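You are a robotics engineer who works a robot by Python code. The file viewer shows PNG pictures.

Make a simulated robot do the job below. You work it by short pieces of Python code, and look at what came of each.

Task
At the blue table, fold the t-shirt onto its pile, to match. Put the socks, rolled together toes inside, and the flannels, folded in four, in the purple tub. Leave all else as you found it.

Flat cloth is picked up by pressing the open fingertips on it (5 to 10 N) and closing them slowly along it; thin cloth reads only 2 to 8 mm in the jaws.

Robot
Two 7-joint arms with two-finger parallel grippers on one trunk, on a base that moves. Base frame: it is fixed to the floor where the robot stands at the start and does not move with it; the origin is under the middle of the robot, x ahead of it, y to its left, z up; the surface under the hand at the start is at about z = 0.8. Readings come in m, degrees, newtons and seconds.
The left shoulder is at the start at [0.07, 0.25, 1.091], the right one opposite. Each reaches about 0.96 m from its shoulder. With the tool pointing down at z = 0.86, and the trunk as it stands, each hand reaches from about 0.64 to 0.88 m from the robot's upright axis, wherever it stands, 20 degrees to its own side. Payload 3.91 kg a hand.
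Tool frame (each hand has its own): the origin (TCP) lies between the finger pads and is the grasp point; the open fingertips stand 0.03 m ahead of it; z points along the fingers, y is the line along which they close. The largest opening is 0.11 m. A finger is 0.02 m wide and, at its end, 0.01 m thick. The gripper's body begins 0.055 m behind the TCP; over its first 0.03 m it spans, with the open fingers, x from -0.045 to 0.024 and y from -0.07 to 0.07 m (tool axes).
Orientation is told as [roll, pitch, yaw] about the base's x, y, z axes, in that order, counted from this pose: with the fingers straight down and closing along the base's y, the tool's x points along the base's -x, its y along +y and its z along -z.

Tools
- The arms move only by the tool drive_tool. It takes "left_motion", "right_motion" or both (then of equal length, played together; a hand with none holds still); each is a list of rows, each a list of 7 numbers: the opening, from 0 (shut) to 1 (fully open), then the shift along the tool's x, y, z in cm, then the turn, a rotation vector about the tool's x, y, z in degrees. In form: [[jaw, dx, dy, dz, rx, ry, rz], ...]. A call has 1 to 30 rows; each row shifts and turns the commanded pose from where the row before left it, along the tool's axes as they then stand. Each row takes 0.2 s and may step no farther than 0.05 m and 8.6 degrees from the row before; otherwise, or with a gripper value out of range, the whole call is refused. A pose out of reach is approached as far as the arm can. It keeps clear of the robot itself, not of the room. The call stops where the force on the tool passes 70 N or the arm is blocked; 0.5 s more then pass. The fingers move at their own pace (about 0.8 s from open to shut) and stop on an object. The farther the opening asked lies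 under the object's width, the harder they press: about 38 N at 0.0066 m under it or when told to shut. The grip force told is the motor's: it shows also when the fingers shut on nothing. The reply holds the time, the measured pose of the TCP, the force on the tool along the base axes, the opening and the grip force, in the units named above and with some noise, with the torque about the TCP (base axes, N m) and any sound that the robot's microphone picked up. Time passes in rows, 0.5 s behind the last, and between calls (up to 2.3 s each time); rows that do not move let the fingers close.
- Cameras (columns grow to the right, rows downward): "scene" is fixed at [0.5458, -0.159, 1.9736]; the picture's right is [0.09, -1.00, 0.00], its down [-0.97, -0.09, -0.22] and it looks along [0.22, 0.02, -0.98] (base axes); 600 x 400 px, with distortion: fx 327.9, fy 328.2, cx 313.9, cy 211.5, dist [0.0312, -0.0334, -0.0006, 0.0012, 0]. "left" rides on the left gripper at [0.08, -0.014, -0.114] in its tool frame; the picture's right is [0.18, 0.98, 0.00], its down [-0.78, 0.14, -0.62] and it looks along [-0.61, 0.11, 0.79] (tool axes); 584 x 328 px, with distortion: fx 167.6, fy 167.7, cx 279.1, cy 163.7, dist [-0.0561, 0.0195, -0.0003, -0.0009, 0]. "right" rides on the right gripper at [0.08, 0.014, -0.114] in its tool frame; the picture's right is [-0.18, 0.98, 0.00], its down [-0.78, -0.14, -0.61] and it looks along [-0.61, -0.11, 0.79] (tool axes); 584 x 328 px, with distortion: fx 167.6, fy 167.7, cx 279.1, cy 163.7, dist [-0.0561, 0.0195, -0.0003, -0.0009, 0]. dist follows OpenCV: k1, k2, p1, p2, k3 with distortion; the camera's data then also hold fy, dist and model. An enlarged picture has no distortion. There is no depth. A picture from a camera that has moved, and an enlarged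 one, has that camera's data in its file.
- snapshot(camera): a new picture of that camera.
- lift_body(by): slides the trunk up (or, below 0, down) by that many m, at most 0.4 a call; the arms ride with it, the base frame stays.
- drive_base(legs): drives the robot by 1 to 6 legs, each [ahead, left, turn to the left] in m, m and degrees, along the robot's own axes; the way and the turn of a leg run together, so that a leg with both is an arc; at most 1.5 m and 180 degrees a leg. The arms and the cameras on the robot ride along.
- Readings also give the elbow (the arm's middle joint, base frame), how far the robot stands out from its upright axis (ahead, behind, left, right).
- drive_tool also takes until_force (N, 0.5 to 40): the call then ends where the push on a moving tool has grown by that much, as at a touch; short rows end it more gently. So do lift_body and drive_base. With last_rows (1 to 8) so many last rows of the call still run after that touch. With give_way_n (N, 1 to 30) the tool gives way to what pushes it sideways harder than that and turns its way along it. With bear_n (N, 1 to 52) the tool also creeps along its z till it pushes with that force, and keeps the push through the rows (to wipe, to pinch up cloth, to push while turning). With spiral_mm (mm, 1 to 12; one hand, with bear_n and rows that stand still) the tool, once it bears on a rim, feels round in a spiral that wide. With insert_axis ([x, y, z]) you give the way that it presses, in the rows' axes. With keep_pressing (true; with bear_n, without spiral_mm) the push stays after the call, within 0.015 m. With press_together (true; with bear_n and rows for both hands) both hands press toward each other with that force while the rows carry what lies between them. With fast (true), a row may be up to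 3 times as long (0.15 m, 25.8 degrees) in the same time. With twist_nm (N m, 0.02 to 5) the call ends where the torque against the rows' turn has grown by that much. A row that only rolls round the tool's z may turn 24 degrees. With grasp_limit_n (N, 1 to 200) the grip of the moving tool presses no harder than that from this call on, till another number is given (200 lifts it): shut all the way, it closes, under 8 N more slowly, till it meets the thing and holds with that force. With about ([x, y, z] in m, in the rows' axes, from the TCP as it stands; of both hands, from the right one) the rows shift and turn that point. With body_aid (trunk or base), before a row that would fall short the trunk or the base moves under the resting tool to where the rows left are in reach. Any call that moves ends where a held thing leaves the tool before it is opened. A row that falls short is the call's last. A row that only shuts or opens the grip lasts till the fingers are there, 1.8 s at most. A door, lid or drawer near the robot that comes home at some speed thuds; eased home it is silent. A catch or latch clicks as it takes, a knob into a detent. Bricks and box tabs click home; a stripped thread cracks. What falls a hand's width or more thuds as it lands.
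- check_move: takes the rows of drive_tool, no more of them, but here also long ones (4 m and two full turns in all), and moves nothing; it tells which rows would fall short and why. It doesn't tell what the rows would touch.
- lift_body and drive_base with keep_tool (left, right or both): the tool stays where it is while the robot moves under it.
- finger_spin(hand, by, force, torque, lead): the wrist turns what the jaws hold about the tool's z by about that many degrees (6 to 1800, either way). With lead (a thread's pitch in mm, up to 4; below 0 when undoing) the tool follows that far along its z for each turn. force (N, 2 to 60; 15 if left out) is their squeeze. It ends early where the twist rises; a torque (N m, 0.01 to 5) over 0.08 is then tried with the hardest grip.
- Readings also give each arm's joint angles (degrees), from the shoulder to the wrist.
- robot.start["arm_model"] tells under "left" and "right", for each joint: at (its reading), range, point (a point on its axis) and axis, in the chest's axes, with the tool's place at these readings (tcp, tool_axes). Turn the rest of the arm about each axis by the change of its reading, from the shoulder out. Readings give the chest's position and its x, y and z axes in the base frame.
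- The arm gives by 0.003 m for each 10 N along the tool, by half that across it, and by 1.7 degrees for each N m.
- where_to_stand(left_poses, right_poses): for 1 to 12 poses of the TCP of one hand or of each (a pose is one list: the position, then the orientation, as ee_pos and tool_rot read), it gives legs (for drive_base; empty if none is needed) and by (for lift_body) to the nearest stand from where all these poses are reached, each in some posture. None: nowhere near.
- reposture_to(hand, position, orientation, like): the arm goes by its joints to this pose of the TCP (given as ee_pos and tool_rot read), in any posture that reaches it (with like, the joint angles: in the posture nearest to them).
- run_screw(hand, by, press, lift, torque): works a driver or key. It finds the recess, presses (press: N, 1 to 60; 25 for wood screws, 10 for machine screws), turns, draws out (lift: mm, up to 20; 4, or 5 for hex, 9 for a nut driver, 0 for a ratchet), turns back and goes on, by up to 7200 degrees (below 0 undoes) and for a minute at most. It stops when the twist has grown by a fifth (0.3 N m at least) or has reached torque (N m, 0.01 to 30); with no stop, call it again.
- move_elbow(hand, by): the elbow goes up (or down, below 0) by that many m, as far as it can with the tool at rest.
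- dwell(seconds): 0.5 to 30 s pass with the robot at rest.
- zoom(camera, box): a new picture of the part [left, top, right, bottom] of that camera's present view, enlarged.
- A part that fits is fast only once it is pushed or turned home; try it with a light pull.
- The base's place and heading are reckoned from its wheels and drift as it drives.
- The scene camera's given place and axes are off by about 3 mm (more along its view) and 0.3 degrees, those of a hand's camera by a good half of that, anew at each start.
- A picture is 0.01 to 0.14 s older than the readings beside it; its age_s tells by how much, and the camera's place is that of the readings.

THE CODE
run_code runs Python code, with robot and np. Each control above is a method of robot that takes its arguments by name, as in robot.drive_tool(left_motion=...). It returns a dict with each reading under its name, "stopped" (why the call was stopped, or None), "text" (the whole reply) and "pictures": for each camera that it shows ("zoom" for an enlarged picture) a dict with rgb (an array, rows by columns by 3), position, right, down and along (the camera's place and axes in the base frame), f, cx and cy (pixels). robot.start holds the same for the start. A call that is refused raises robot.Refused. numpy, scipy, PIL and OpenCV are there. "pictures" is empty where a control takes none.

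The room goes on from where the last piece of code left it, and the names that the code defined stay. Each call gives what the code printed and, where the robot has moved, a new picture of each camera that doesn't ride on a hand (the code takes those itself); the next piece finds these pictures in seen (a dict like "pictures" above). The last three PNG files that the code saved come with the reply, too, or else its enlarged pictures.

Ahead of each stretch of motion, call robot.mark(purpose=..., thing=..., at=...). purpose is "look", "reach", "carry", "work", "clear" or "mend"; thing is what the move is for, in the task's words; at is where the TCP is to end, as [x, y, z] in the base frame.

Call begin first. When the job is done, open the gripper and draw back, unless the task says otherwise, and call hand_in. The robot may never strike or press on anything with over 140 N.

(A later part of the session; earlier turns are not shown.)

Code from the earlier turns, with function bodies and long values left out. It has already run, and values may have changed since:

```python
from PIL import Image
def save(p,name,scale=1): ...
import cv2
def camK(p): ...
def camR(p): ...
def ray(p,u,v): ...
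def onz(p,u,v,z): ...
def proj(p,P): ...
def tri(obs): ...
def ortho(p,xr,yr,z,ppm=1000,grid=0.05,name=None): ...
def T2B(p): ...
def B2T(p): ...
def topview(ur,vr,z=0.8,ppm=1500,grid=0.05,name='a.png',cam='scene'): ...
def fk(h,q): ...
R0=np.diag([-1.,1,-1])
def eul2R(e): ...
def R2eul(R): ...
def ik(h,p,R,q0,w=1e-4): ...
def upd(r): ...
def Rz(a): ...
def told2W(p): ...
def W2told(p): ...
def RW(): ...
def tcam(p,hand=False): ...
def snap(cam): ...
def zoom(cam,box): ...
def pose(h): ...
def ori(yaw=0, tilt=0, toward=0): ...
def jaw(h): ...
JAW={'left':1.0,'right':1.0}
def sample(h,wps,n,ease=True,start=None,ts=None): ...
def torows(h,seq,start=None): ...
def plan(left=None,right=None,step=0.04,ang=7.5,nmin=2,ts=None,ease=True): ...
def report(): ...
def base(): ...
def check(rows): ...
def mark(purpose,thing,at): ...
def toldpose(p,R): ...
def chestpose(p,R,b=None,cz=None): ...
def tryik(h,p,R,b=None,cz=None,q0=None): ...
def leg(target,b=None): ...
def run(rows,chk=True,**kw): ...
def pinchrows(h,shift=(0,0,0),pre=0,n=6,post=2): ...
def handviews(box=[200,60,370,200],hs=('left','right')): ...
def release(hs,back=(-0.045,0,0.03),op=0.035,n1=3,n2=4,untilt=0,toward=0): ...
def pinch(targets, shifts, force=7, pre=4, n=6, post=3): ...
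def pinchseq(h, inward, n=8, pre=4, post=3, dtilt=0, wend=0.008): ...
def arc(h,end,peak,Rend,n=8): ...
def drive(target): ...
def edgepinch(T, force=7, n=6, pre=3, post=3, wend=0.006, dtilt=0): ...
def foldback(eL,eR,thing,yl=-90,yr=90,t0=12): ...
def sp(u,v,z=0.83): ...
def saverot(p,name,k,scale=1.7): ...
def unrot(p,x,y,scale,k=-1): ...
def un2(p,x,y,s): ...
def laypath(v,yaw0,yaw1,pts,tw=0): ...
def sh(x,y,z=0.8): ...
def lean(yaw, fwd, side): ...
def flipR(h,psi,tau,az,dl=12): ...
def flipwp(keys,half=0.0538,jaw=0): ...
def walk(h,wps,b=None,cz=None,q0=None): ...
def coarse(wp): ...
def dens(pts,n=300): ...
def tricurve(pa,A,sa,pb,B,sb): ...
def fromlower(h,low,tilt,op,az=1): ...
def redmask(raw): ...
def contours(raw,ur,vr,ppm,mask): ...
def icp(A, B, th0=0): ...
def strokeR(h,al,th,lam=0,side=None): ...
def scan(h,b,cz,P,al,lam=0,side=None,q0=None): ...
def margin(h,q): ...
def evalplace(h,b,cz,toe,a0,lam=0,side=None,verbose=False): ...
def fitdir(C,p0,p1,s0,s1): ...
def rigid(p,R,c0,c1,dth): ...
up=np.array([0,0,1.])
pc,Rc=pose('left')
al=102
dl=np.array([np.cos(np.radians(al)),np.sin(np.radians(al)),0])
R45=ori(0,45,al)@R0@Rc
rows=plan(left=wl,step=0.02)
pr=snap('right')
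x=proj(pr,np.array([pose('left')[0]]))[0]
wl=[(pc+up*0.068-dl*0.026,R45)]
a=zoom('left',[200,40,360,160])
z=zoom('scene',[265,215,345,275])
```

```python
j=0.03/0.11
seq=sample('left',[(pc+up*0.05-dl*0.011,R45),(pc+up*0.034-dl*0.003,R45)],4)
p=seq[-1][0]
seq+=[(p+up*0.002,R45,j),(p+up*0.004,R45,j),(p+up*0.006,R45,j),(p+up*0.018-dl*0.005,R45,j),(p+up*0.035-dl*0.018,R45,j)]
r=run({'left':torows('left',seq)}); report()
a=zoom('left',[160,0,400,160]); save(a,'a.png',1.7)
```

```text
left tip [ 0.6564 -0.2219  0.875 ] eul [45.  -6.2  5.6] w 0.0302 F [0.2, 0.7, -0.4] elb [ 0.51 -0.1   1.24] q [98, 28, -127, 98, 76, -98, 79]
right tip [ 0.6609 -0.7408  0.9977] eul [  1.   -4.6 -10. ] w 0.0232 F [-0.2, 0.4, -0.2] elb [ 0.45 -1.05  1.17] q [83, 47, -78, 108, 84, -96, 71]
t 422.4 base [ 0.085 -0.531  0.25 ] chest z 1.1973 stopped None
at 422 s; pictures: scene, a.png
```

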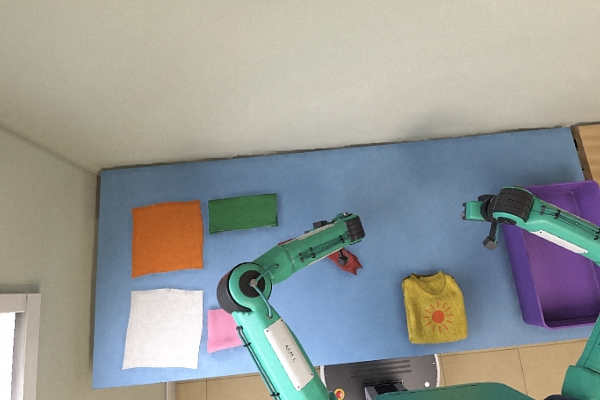

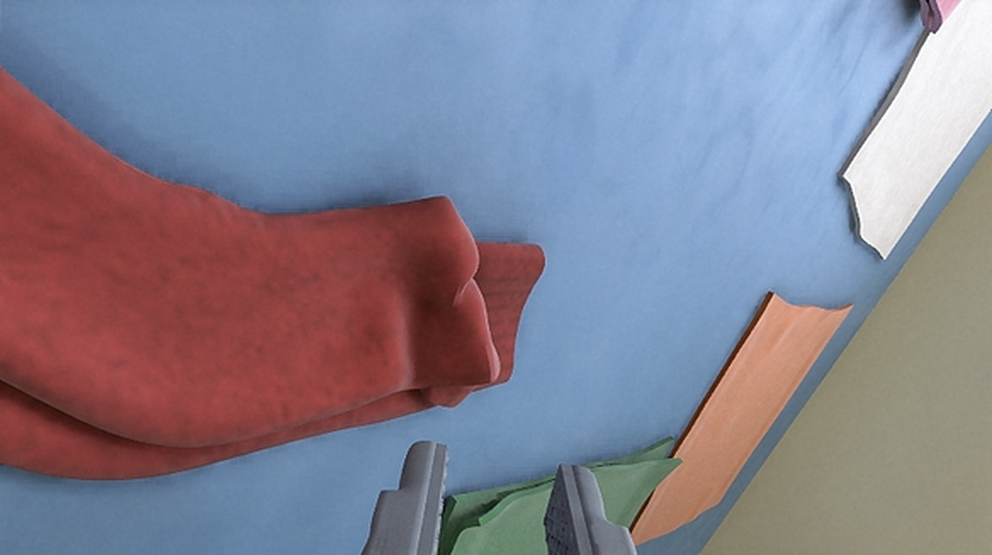

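```python
a=zoom('left',[235,35,315,110]); save(a,'a.png',1.6)
z=zoom('scene',[270,220,330,260]); save(z,'z.png',1.5)
pl=snap('left'); o=ortho(pl,(0.56,0.72),(-0.30,-0.10),0.81,4000,0.02,'ol.png'); print(pl['position'])
```

```text
[ 0.57890988 -0.34198507  0.9574    ]
at 422 s; pictures: a.png, z.png, ol.png
```

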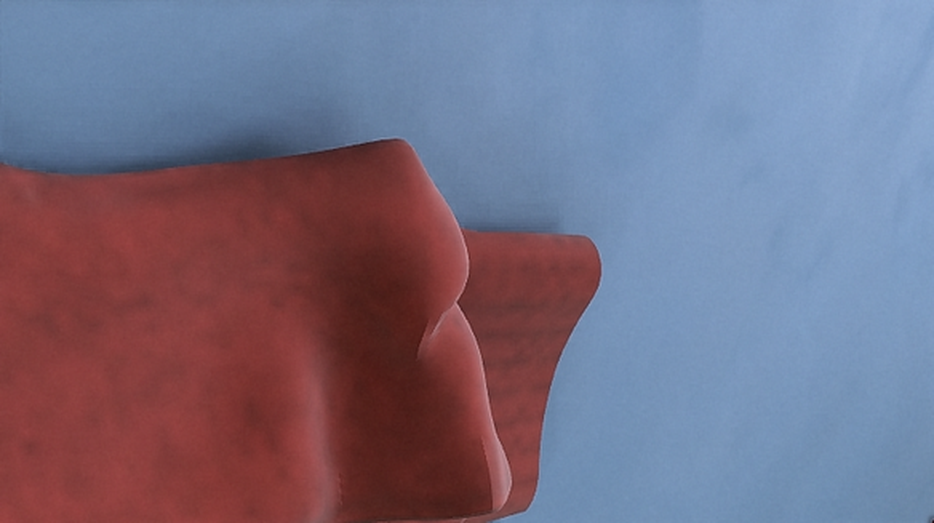

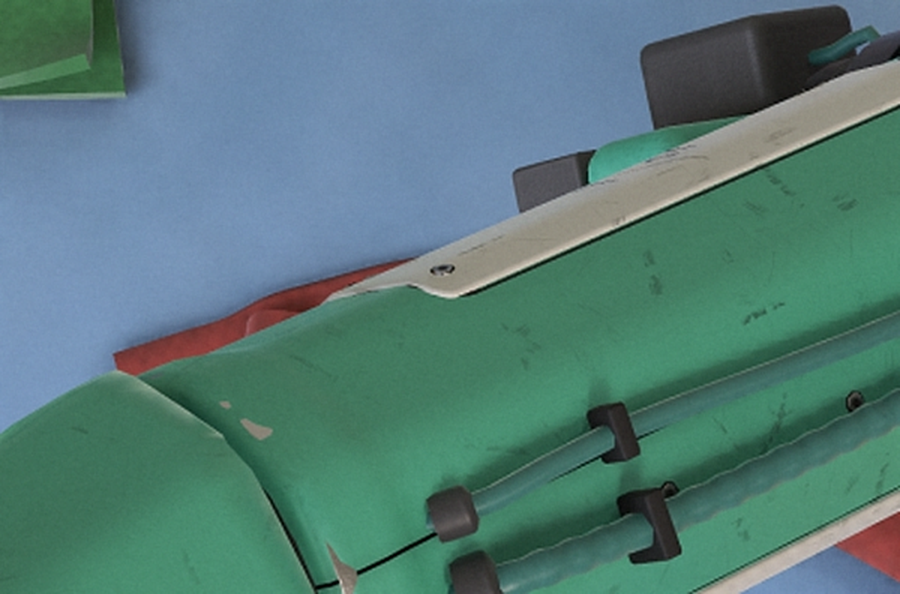

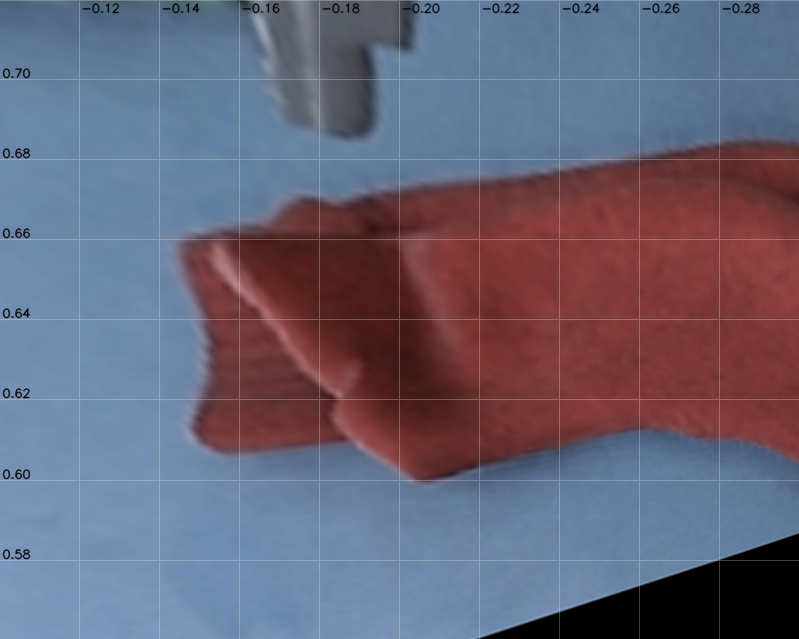

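```python
al=46; d=np.array([np.cos(np.radians(al)),np.sin(np.radians(al)),0]); nl=np.array([-d[1],d[0],0]); T0=np.array([0.538,-0.420,0])
mark('reach','socks',list(T0+d*0.02+[0,0,0.806]))
j=0.036/0.11
rows=plan(left=[(T0+d*0.10+[0.0,0.0,0.885],),(T0+d*0.016+[0,0,0.845],strokeR('left',al,14),j)],step=0.04,ang=8)
r=run(rows); report()
pl=snap('left'); o=ortho(pl,(0.49,0.69),(-0.47,-0.25),0.806,3500,0.02,'ol.png')
a=zoom('left',[170,0,400,170]); save(a,'a.png',1.7)
q,raw=topview((0.46,0.76),(-0.5,-0.08),z=0.808,ppm=2000,grid=0.05,name='top.png')
```

```text
left tip [ 0.5497 -0.4092  0.8441] eul [ 14.1  -0.4 -43.9] w 0.036 F [-0.1, 0.1, 0.0] elb [ 0.51 -0.11  1.21] q [94, 27, -118, 121, 70, -77, 54]
right tip [ 0.6609 -0.7409  0.9977] eul [ 1.1 -4.6 -9.9] w 0.0232 F [-0.3, 0.4, -0.4] elb [ 0.45 -1.05  1.17] q [83, 47, -78, 108, 84, -96, 71]
t 425.8 base [ 0.085 -0.531  0.25 ] chest z 1.1966 stopped None
at 426 s; pictures: scene, ol.png, a.png, top.png
```

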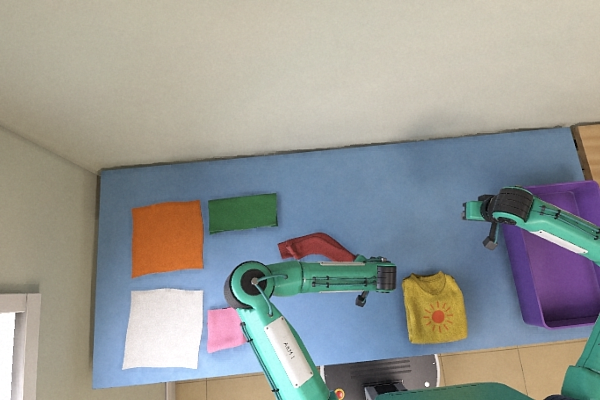

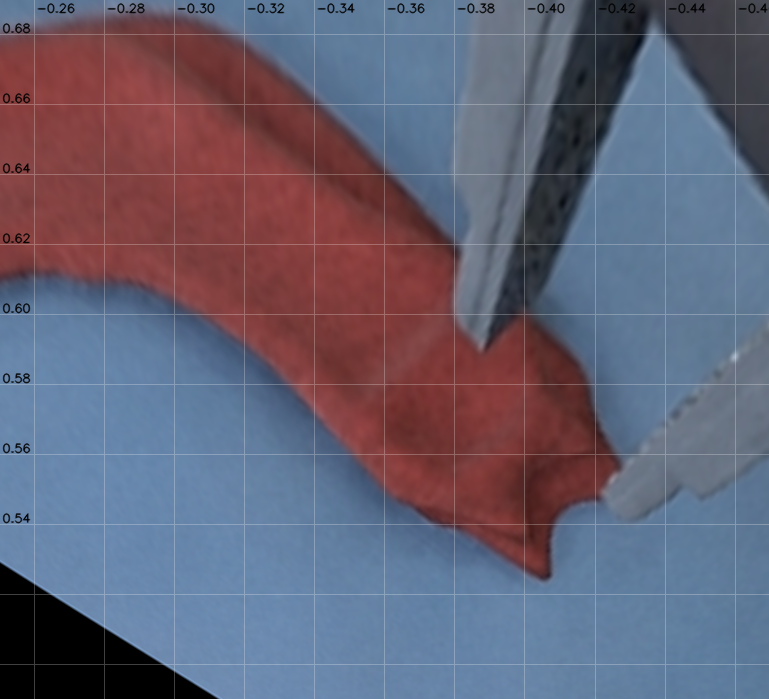

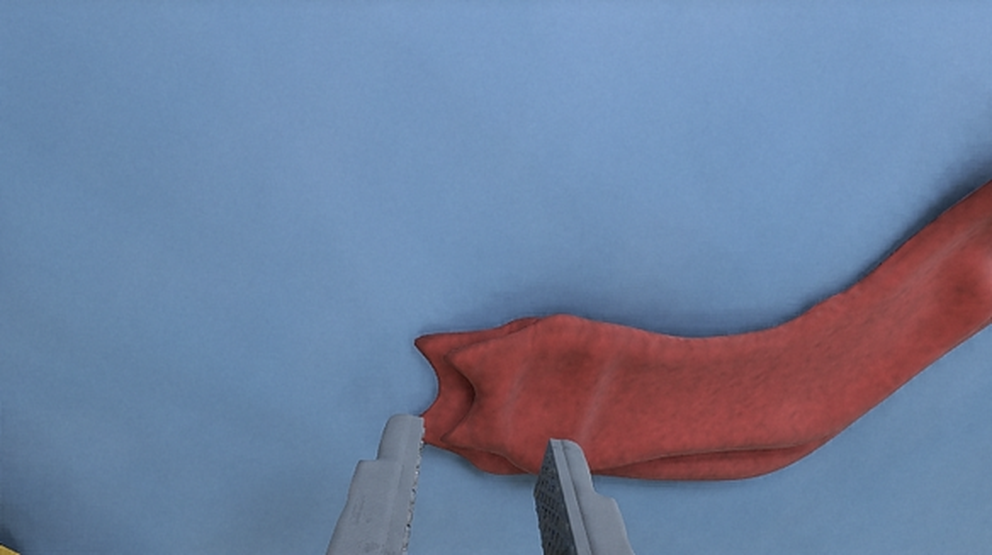

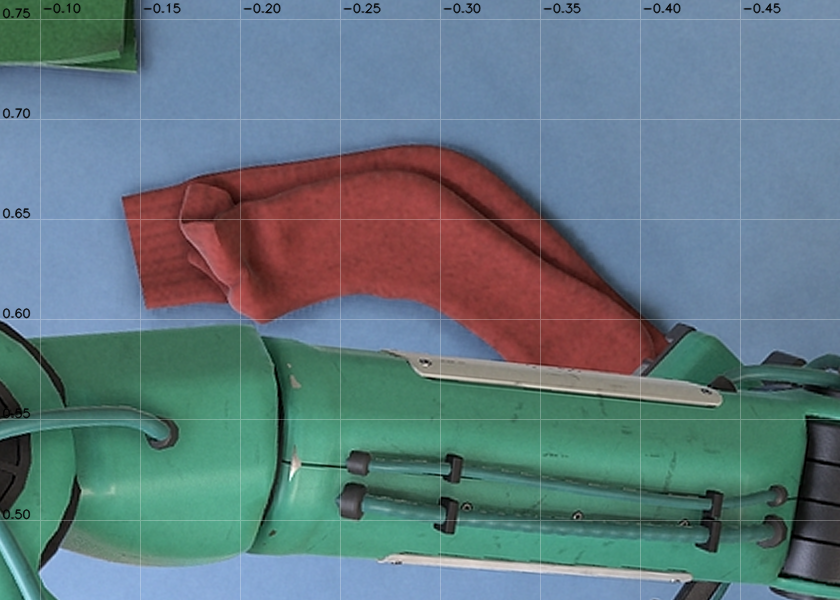

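```python
r=run(plan(left=[(T0+d*0.0205+[0,0,0.809],strokeR('left',al,6))],step=0.015))
r=run({'left':pinchseq('left',al,n=7,pre=3,post=3,wend=0.006,dtilt=16)},chk=False,bear_n=7); report()
a=zoom('left',[200,50,380,180]); save(a,'a.png',1.7)
```

```text
left tip [ 0.5623 -0.3944  0.8034] eul [ 21.9   0.3 -44. ] w 0.0055 F [-3.5, -3.3, 5.0] elb [ 0.52 -0.13  1.19] q [91, 24, -123, 118, 61, -80, 58]
right tip [ 0.6605 -0.7408  0.9981] eul [  1.1  -4.7 -10. ] w 0.0232 F [-0.4, 0.3, -0.4] elb [ 0.45 -1.05  1.17] q [83, 47, -78, 108, 84, -96, 71]
t 429.6 base [ 0.085 -0.531  0.25 ] chest z 1.1965 stopped None
at 430 s; pictures: scene, a.png
```

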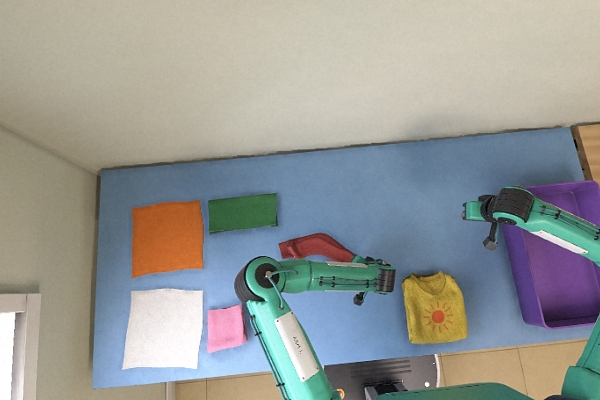

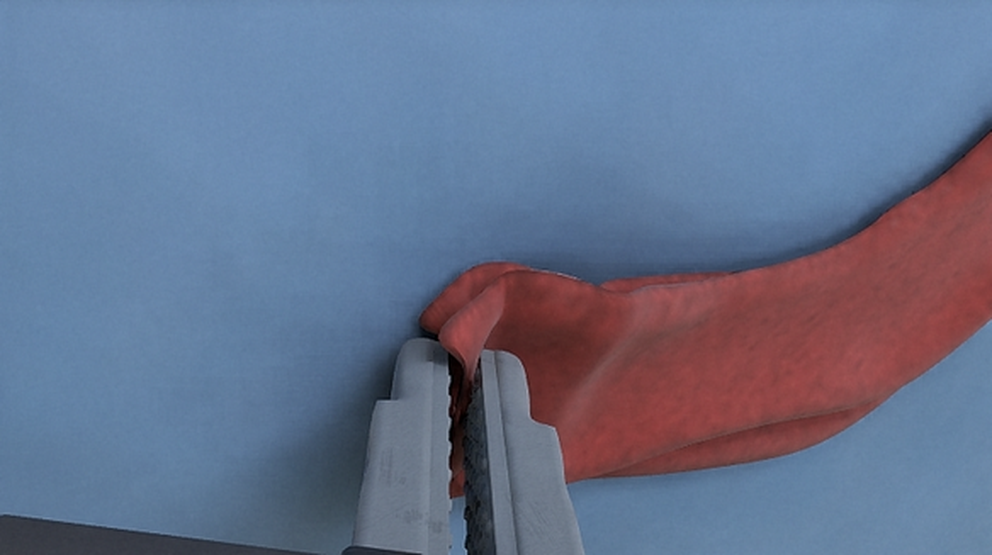

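```python
def sp(s,z,lat=0): return T0+d*s+nl*lat+[0,0,z]
mark('work','socks',list(sp(0.079,0.825)))
wl=[(sp(0.039,0.819),strokeR('left',al,8)),(sp(0.054,0.834),strokeR('left',al,-20)),(sp(0.070,0.833),strokeR('left',al,-41)),(sp(0.079,0.825),strokeR('left',al,-53))]
rows=plan(left=wl,step=0.02,ang=8); r=run(rows); report()
a=zoom('left',[200,50,380,180]); save(a,'a.png',1.7)
q,raw=topview((0.48,0.72),(-0.48,-0.18),z=0.815,ppm=3000,grid=0.02,name='top.png')
```

```text
left tip [ 0.5941 -0.3615  0.8224] eul [-53.1  -0.3 -43.8] w 0.0052 F [0.1, -0.2, -0.7] elb [ 0.44 -0.02  1.1 ] q [72, 42, -98, 81, 133, -78, -20]
right tip [ 0.6605 -0.7397  0.9982] eul [  1.   -4.7 -10. ] w 0.0232 F [-0.1, 0.3, -0.5] elb [ 0.45 -1.05  1.17] q [83, 47, -78, 109, 83, -95, 71]
t 432.4 base [ 0.085 -0.531  0.25 ] chest z 1.2 stopped None
at 432 s; pictures: scene, a.png, top.png
```

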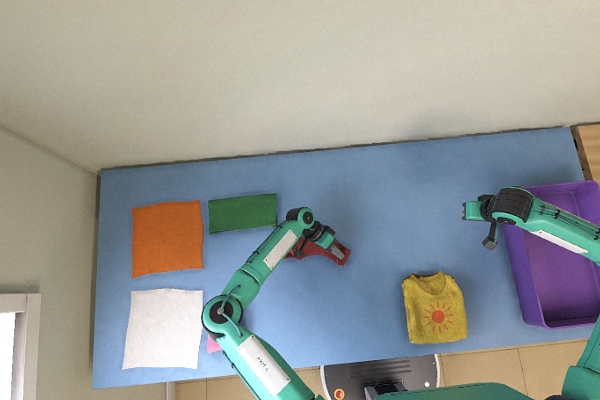

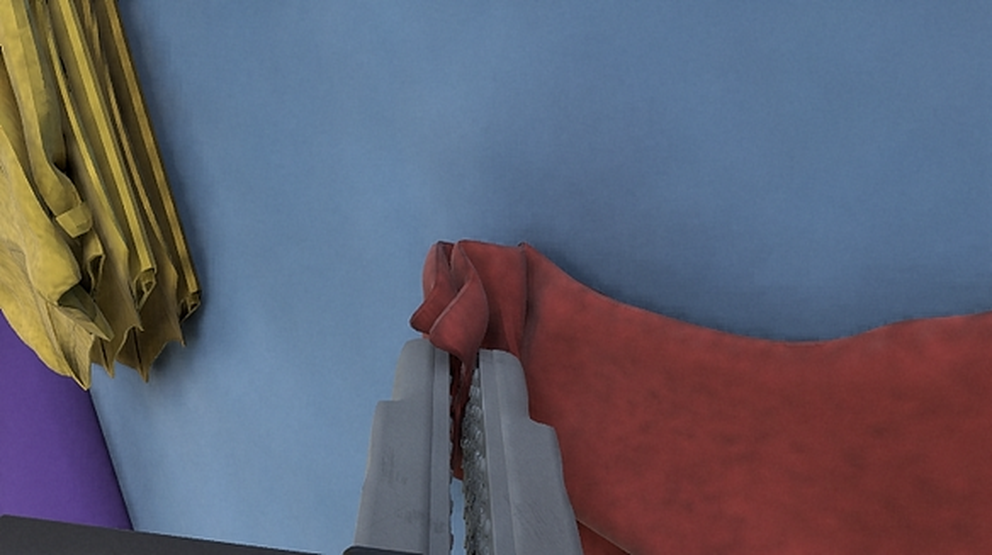

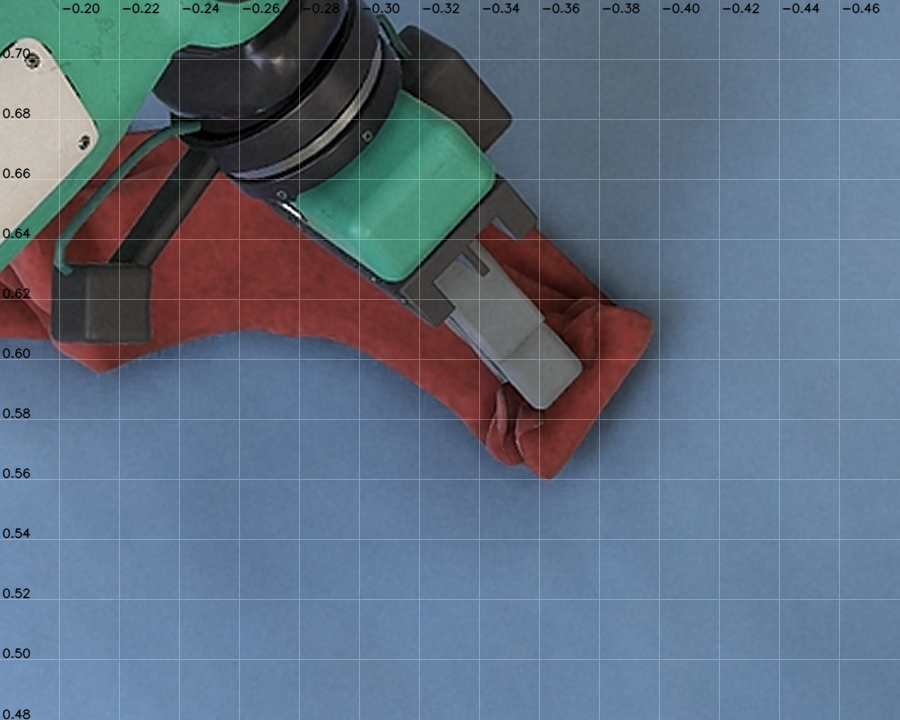

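```python
Rm=strokeR('left',al,-53); n_=Rm[:,1]*np.sign(Rm[2,1])
p=sp(0.086,0.8235); j=0.020/0.11
seq=[(sp(0.083,0.824),Rm,0),(p,Rm,0),(p+n_*0.002,Rm,j*0.7),(p+n_*0.005,Rm,j),(p+n_*0.0065,Rm,j)]
r=run({'left':torows('left',seq)}); report()
a=zoom('left',[220,65,350,170]); save(a,'a.png',1.7)
q,raw=topview((0.53,0.68),(-0.44,-0.26),z=0.82,ppm=4500,grid=0.02,name='top.png')
```

```text
left tip [ 0.5949 -0.3609  0.8297] eul [-52.8   0.1 -43.8] w 0.0197 F [0.1, -0.3, -0.4] elb [ 0.44 -0.02  1.11] q [74, 42, -100, 82, 134, -78, -19]
right tip [ 0.6604 -0.74    0.9982] eul [  1.   -4.7 -10. ] w 0.0232 F [-0.3, 0.5, -0.5] elb [ 0.45 -1.05  1.17] q [83, 47, -78, 108, 84, -96, 71]
t 433.8 base [ 0.085 -0.531  0.25 ] chest z 1.1968 stopped None
at 434 s; pictures: scene, a.png, top.png
```

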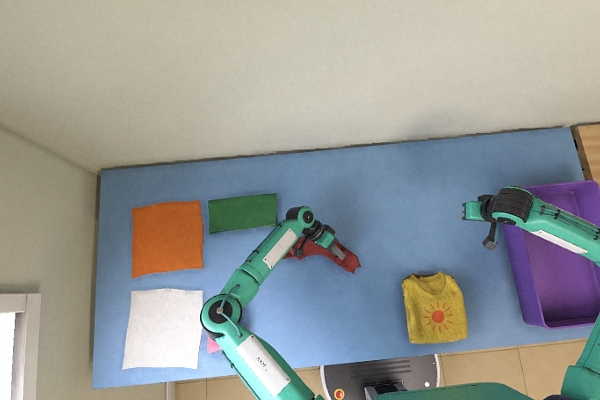

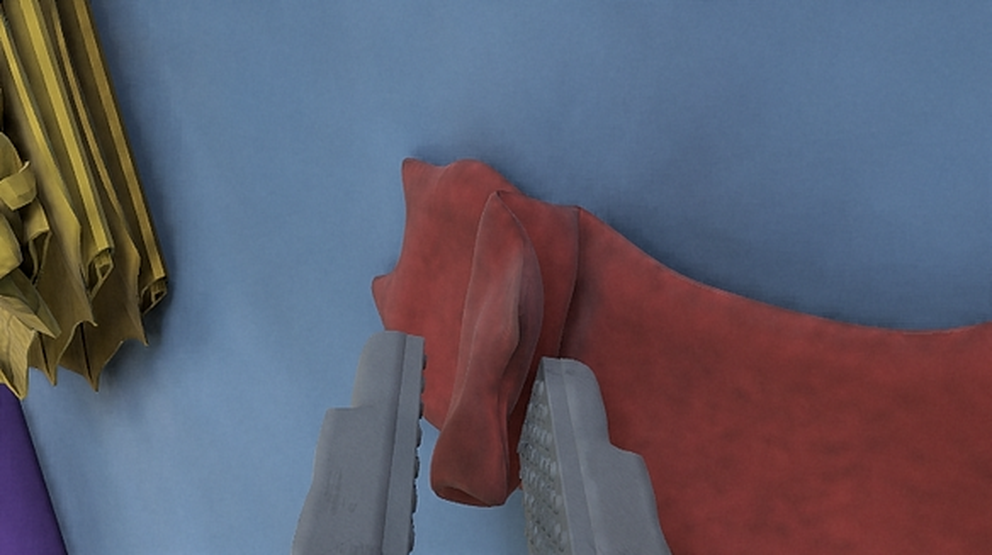

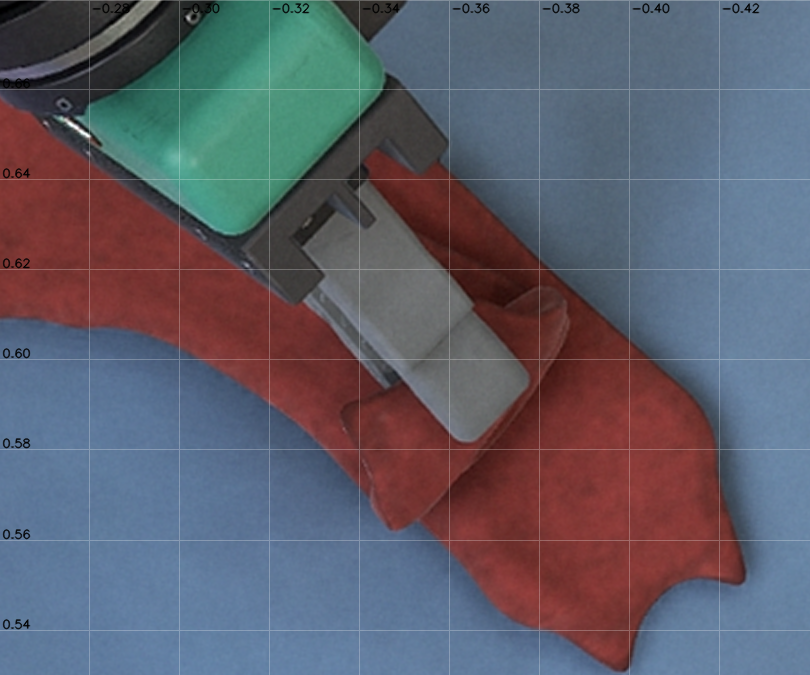

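```python
mark('reach','socks',list(sp(0.018,0.806)))
p,R=pose('left'); j=0.03/0.11
wl=[(p-R[:,2]*0.015+d*0.004,R,JAW['left']),(p-R[:,2]*0.036+d*0.006,R,JAW['left']),(sp(0.085,0.885),strokeR('left',al,-28),j),(sp(0.04,0.875),strokeR('left',al,-4),j)]
rows=plan(left=wl,step=0.025,ang=8); r=run(rows); report()
a=zoom('left',[190,10,400,160]); save(a,'a.png',1.7)
z=zoom('scene',[310,230,370,280]); save(z,'z.png',1.5)
pl=snap('left'); o=ortho(pl,(0.50,0.69),(-0.46,-0.25),0.806,3500,0.02,'ol.png')
```

```text
left tip [ 0.5653 -0.3914  0.8745] eul [ -3.9   0.  -44. ] w 0.0299 F [0.0, -0.2, -0.2] elb [ 0.48 -0.04  1.22] q [95, 38, -112, 116, 88, -69, 32]
right tip [ 0.6603 -0.74    0.9982] eul [  1.   -4.7 -10. ] w 0.0232 F [-0.5, 0.3, -0.4] elb [ 0.45 -1.05  1.17] q [84, 47, -78, 108, 84, -96, 71]
t 436.5 base [ 0.085 -0.531  0.25 ] chest z 1.1962 stopped None
at 436 s; pictures: scene, a.png, z.png, ol.png
```

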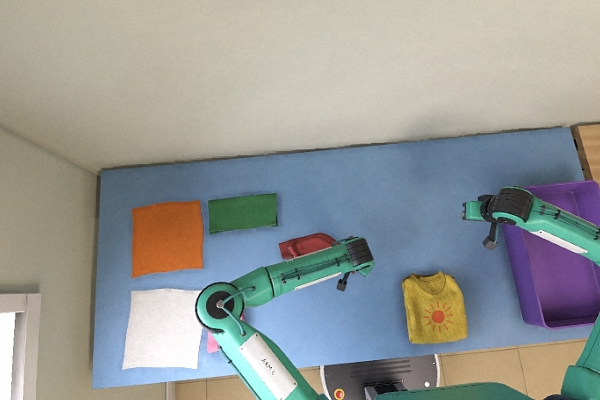

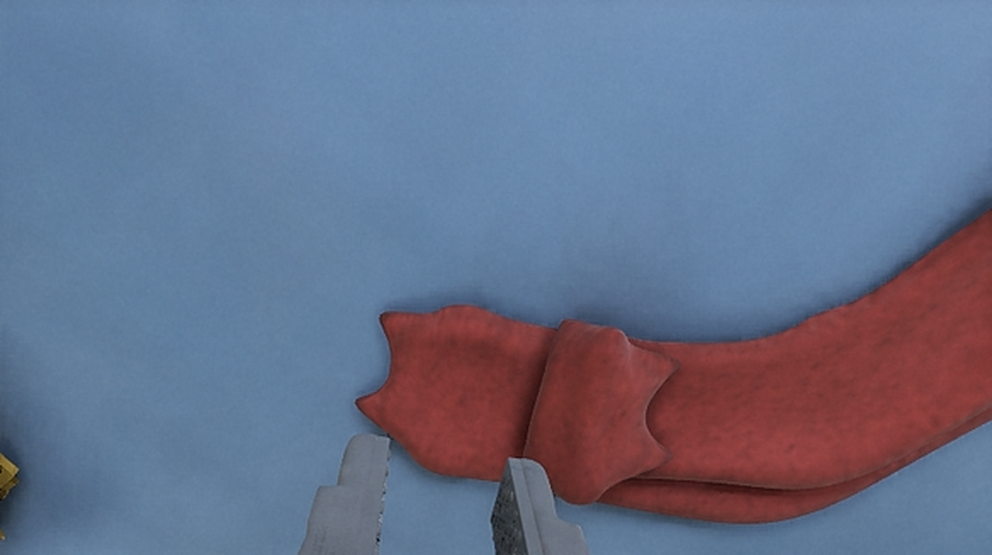

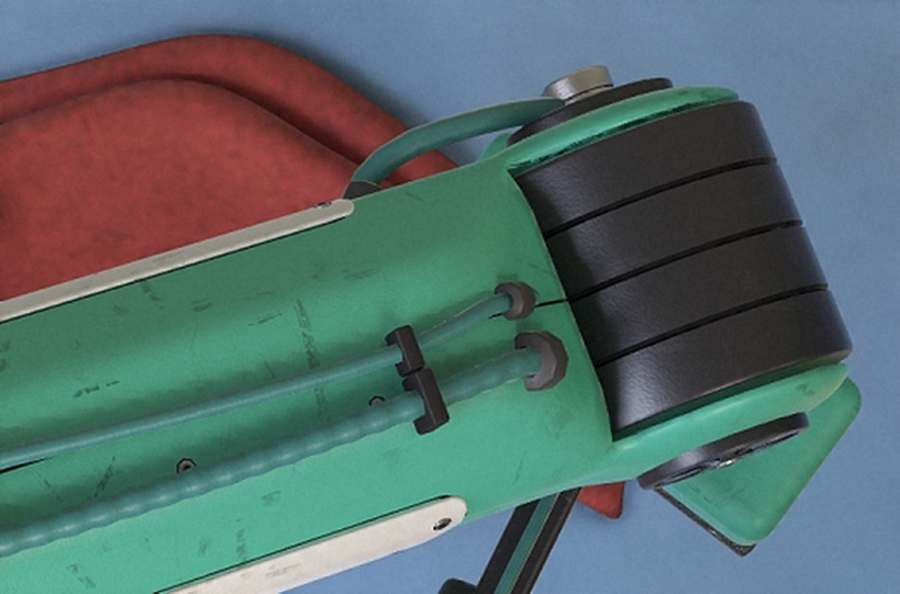

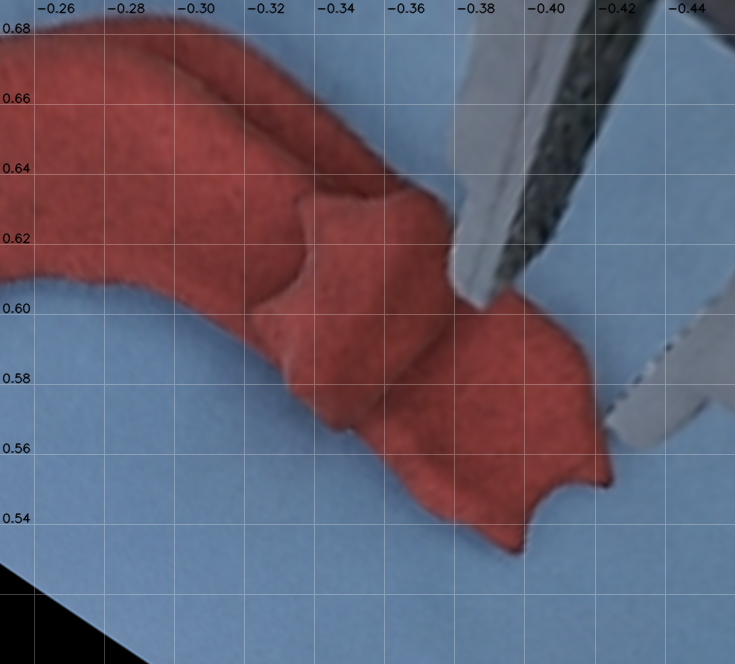

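```python
j=0.024/0.11
r=run(plan(left=[(sp(0.026,0.83,0.0027),strokeR('left',al,3),j),(sp(0.024,0.807,0.0027),strokeR('left',al,4),j)],step=0.02))
r=run({'left':pinchseq('left',al,n=5,pre=3,post=2,wend=0.003,dtilt=8)},chk=False,bear_n=7); report()
a=zoom('left',[210,60,360,170]); save(a,'a.png',1.7)
```

```text
left tip [ 0.5591 -0.3938  0.801 ] eul [ 11.6   0.3 -44.5] w 0.0041 F [-3.2, -3.7, 5.5] elb [ 0.51 -0.1   1.19] q [91, 29, -120, 117, 68, -72, 49]
right tip [ 0.6601 -0.7408  0.998 ] eul [ 1.1 -4.6 -9.9] w 0.0232 F [-0.4, 0.4, -0.3] elb [ 0.45 -1.05  1.17] q [84, 47, -78, 108, 84, -96, 71]
t 440.3 base [ 0.085 -0.531  0.25 ] chest z 1.1955 stopped None
at 440 s; pictures: scene, a.png
```

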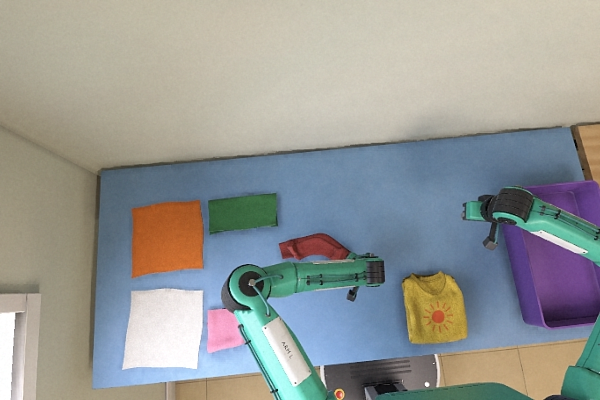

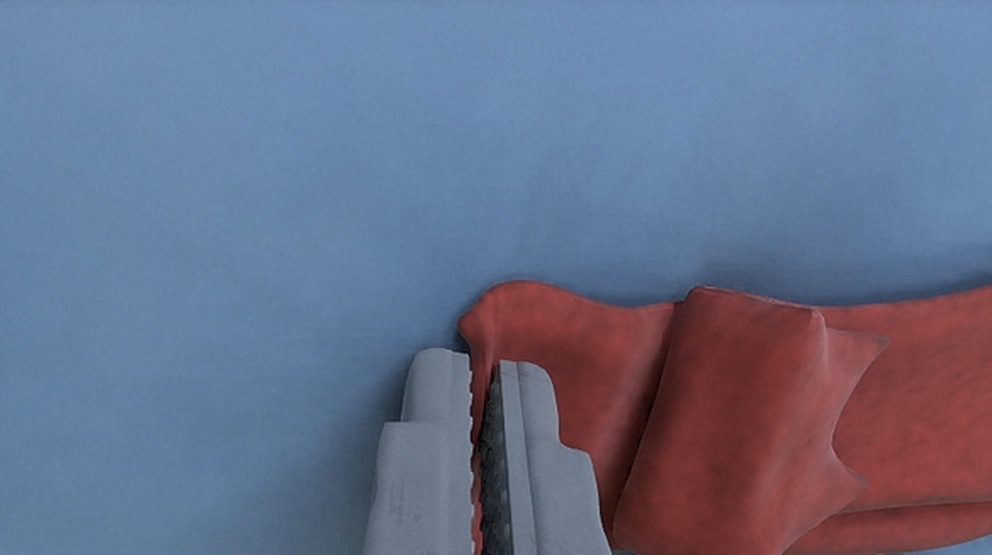

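```python
mark('work','socks',list(sp(0.097,0.832)))
la=0.004
wl=[(sp(0.039,0.818,0.003),strokeR('left',al,2)),(sp(0.057,0.839,la),strokeR('left',al,-18)),(sp(0.080,0.842,la),strokeR('left',al,-36)),(sp(0.098,0.833,la),strokeR('left',al,-48))]
rows=plan(left=wl,step=0.02,ang=8); r=run(rows); report()
a=zoom('left',[210,60,360,170]); save(a,'a.png',1.7)
q,raw=topview((0.53,0.68),(-0.44,-0.26),z=0.82,ppm=4500,grid=0.02,name='top.png')
```

```text
left tip [ 0.6038 -0.3453  0.8313] eul [-47.9  -0.2 -43.6] w 0.0038 F [0.0, -0.5, -0.3] elb [ 0.44 -0.01  1.12] q [76, 44, -101, 84, 131, -77, -18]
right tip [ 0.6607 -0.7397  0.9981] eul [  1.   -4.7 -10. ] w 0.0232 F [0.2, 0.4, -0.4] elb [ 0.45 -1.05  1.17] q [84, 47, -78, 108, 84, -96, 71]
t 442.7 base [ 0.085 -0.531  0.25 ] chest z 1.1952 stopped None
at 443 s; pictures: scene, a.png, top.png
```

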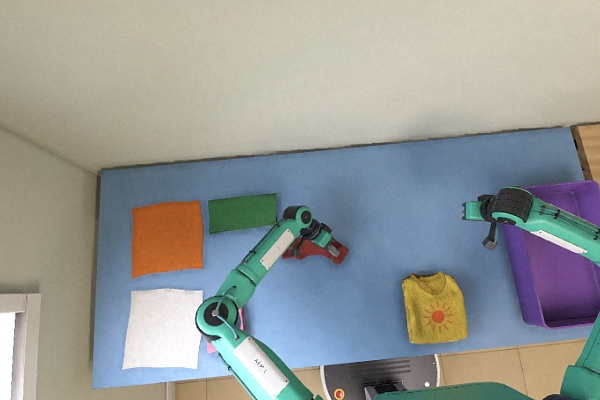

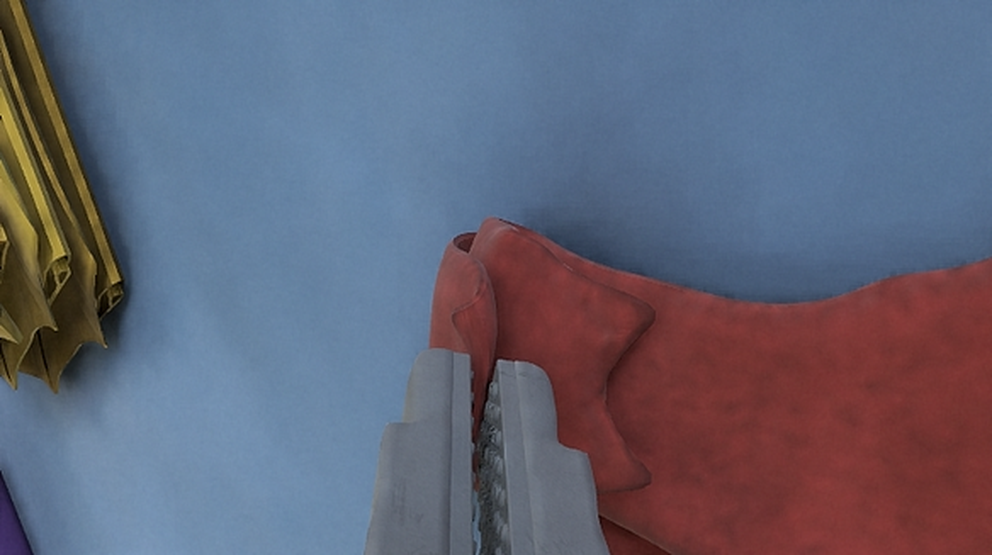

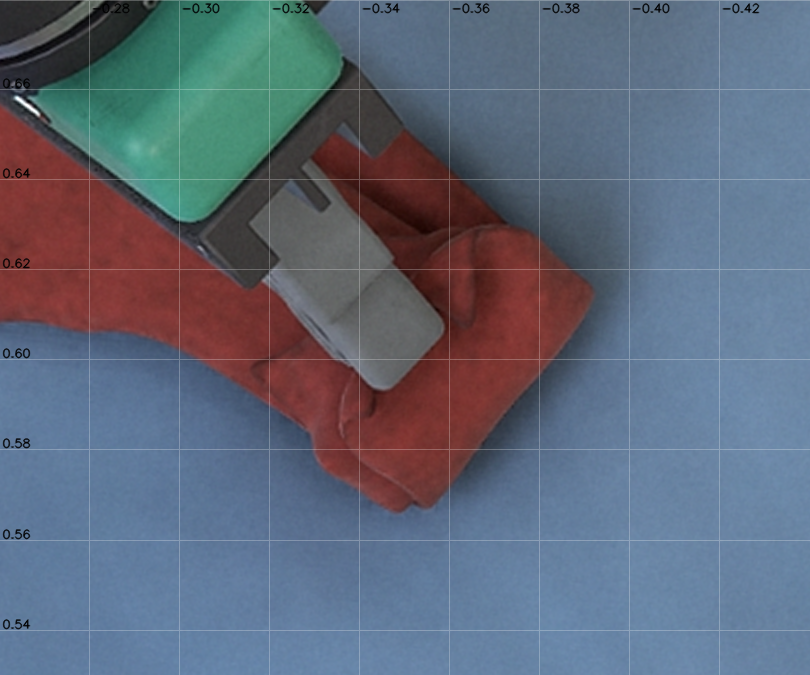

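```python
Rm=strokeR('left',al,-50); n_=Rm[:,1]*np.sign(Rm[2,1]); zt=Rm[:,2]
p=sp(0.102,0.829,la); j=0.034/0.11
seq=[(p,Rm,0),(p+n_*0.003,Rm,j*0.5),(p+n_*0.008-zt*0.002,Rm,j),(p+n_*0.012-zt*0.006,Rm,j),(p+n_*0.014-zt*0.016+d*0.002,Rm,j),(p+n_*0.014-zt*0.03+d*0.003,Rm,j)]
r=run({'left':torows('left',seq)}); report()
a=zoom('left',[200,40,370,170]); save(a,'a.png',1.7)
q,raw=topview((0.53,0.68),(-0.44,-0.26),z=0.82,ppm=4500,grid=0.02,name='top.png')
```

```text
left tip [ 0.6181 -0.3315  0.8594] eul [-49.7   0.2 -44.1] w 0.0336 F [0.1, -0.1, -0.8] elb [ 0.44 -0.01  1.13] q [78, 44, -99, 81, 133, -82, -18]
right tip [ 0.6606 -0.7397  0.998 ] eul [  1.   -4.7 -10. ] w 0.0232 F [-0.2, 0.4, 0.0] elb [ 0.45 -1.05  1.17] q [84, 47, -78, 108, 84, -96, 71]
t 444.3 base [ 0.085 -0.531  0.25 ] chest z 1.1952 stopped None
at 444 s; pictures: scene, a.png, top.png
```

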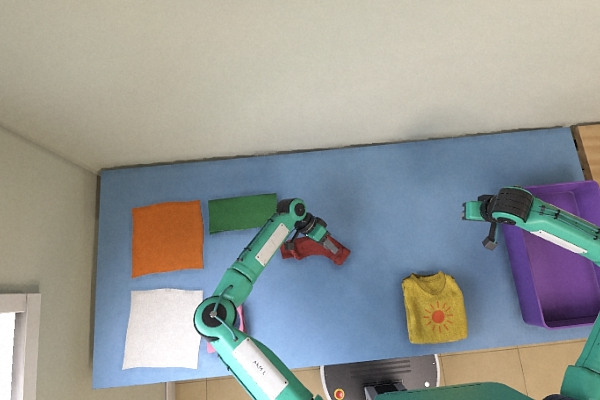

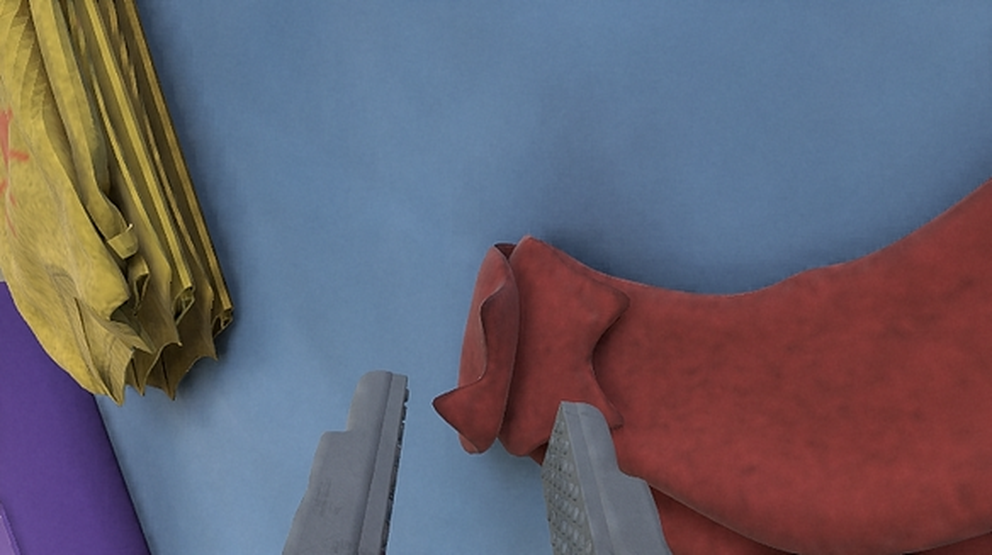

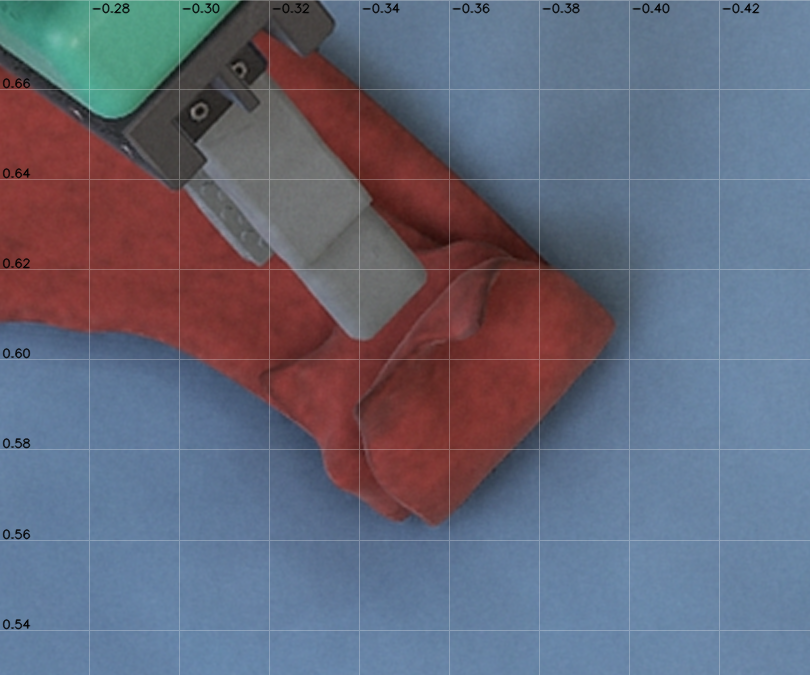

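```python
def lowtip(P,al,th,op,rear=True):
    R=strokeR('left',al,th); dd=np.array([np.cos(np.radians(al)),np.sin(np.radians(al)),0]); n=R[:,1]*np.sign(R[:,1]@dd)
    return (np.array(P)+n*op/2*(1 if rear else -1),R,op/0.11)
mark('reach','socks',list(sp(0.078,0.819)))
hov=lowtip(sp(0.047,0.826),al,50,0.030)
wl=[(sp(0.118,0.878,0.002),strokeR('left',al,-35)),(sp(0.085,0.882),strokeR('left',al,5),0.03/0.11),(sp(0.06,0.858),strokeR('left',al,36)),hov]
walk('left',[w[:2] for w in wl])
p,R=hov[:2]; n=R[:,1]*np.sign(R[2,1]); print([(p-R[:,2]*k-n*0.07).round(3) for k in(0.085,0.15)])
rows=plan(left=wl,step=0.03,ang=8.3); print(len(rows['left']),check(rows))
```

```text
left [ 0.619 -0.334  0.878] err 0.0 q [84, 46, -102, 91, 122, -76, -8] el [ 0.44 -0.    1.16] wr [ 0.7  -0.24  1.06] camz 0.996
left [ 0.597 -0.359  0.882] err 0.0 q [91, 41, -106, 115, 80, -78, 32] el [ 0.47 -0.03  1.2 ] wr [ 0.58 -0.37  1.1 ] camz 1.025
left [ 0.58  -0.377  0.858] err 0.0 q [89, 24, -116, 121, 55, -98, 58] el [ 0.52 -0.13  1.18] wr [ 0.49 -0.47  1.04] camz 0.974
left [ 0.577 -0.379  0.837] err 0.0 q [86, 16, -123, 117, 48, -108, 66] el [ 0.54 -0.19  1.16] wr [ 0.46 -0.5   0.98] camz 0.93
[array([ 0.501, -0.458,  0.839]), array([ 0.466, -0.494,  0.88 ])]
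16 every row is in reach
at 444 s; pictures: scene
```

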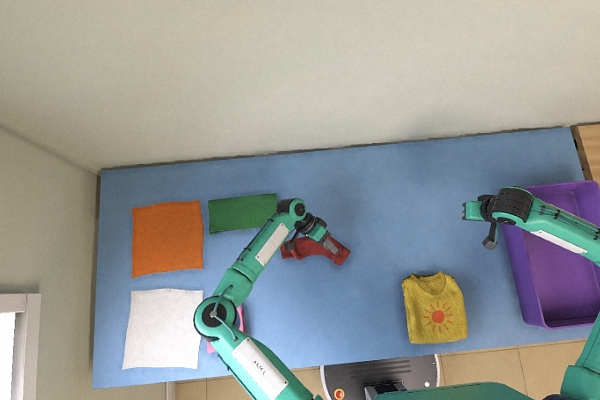

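```python
r=run(rows); report()
a=zoom('left',[210,50,370,170]); save(a,'a.png',1.7)
pl=snap('left'); o=ortho(pl,(0.52,0.69),(-0.44,-0.27),0.81,4000,0.02,'ol.png')
def showmarks(p,sc,name,pts):
    im=np.asarray(Image.open(name).convert('RGB')).copy()
    for lab,P in pts:
        x=proj(p,np.array([P],float))[0]*sc; cv2.circle(im,(int(x[0]),int(x[1])),3,(255,255,0),-1); cv2.putText(im,lab,(int(x[0])+4,int(x[1])-4),0,.4,(255,255,0),1,cv2.LINE_AA)
    Image.fromarray(im).save(name)
showmarks(a,1.7,'a.png',[('%d,%d'%(s*1000,(zz-0.8)*1000),sp(s,zz,0.03)) for s in(0.06,0.08,0.10,0.12) for zz in(0.80,0.82)])
```

```text
left tip [ 0.5764 -0.3802  0.838 ] eul [ 50.   -0.1 -44.2] w 0.0304 F [-0.2, 0.2, 0.2] elb [ 0.55 -0.22  1.2 ] q [93, 10, -130, 118, 55, -101, 72]
right tip [ 0.6603 -0.7408  0.9979] eul [  1.1  -4.7 -10. ] w 0.0232 F [-0.1, 0.8, -0.4] elb [ 0.45 -1.05  1.17] q [84, 47, -78, 108, 84, -96, 71]
t 448.1 base [ 0.085 -0.531  0.25 ] chest z 1.1951 stopped None
at 448 s; pictures: scene, ol.png, a.png
```

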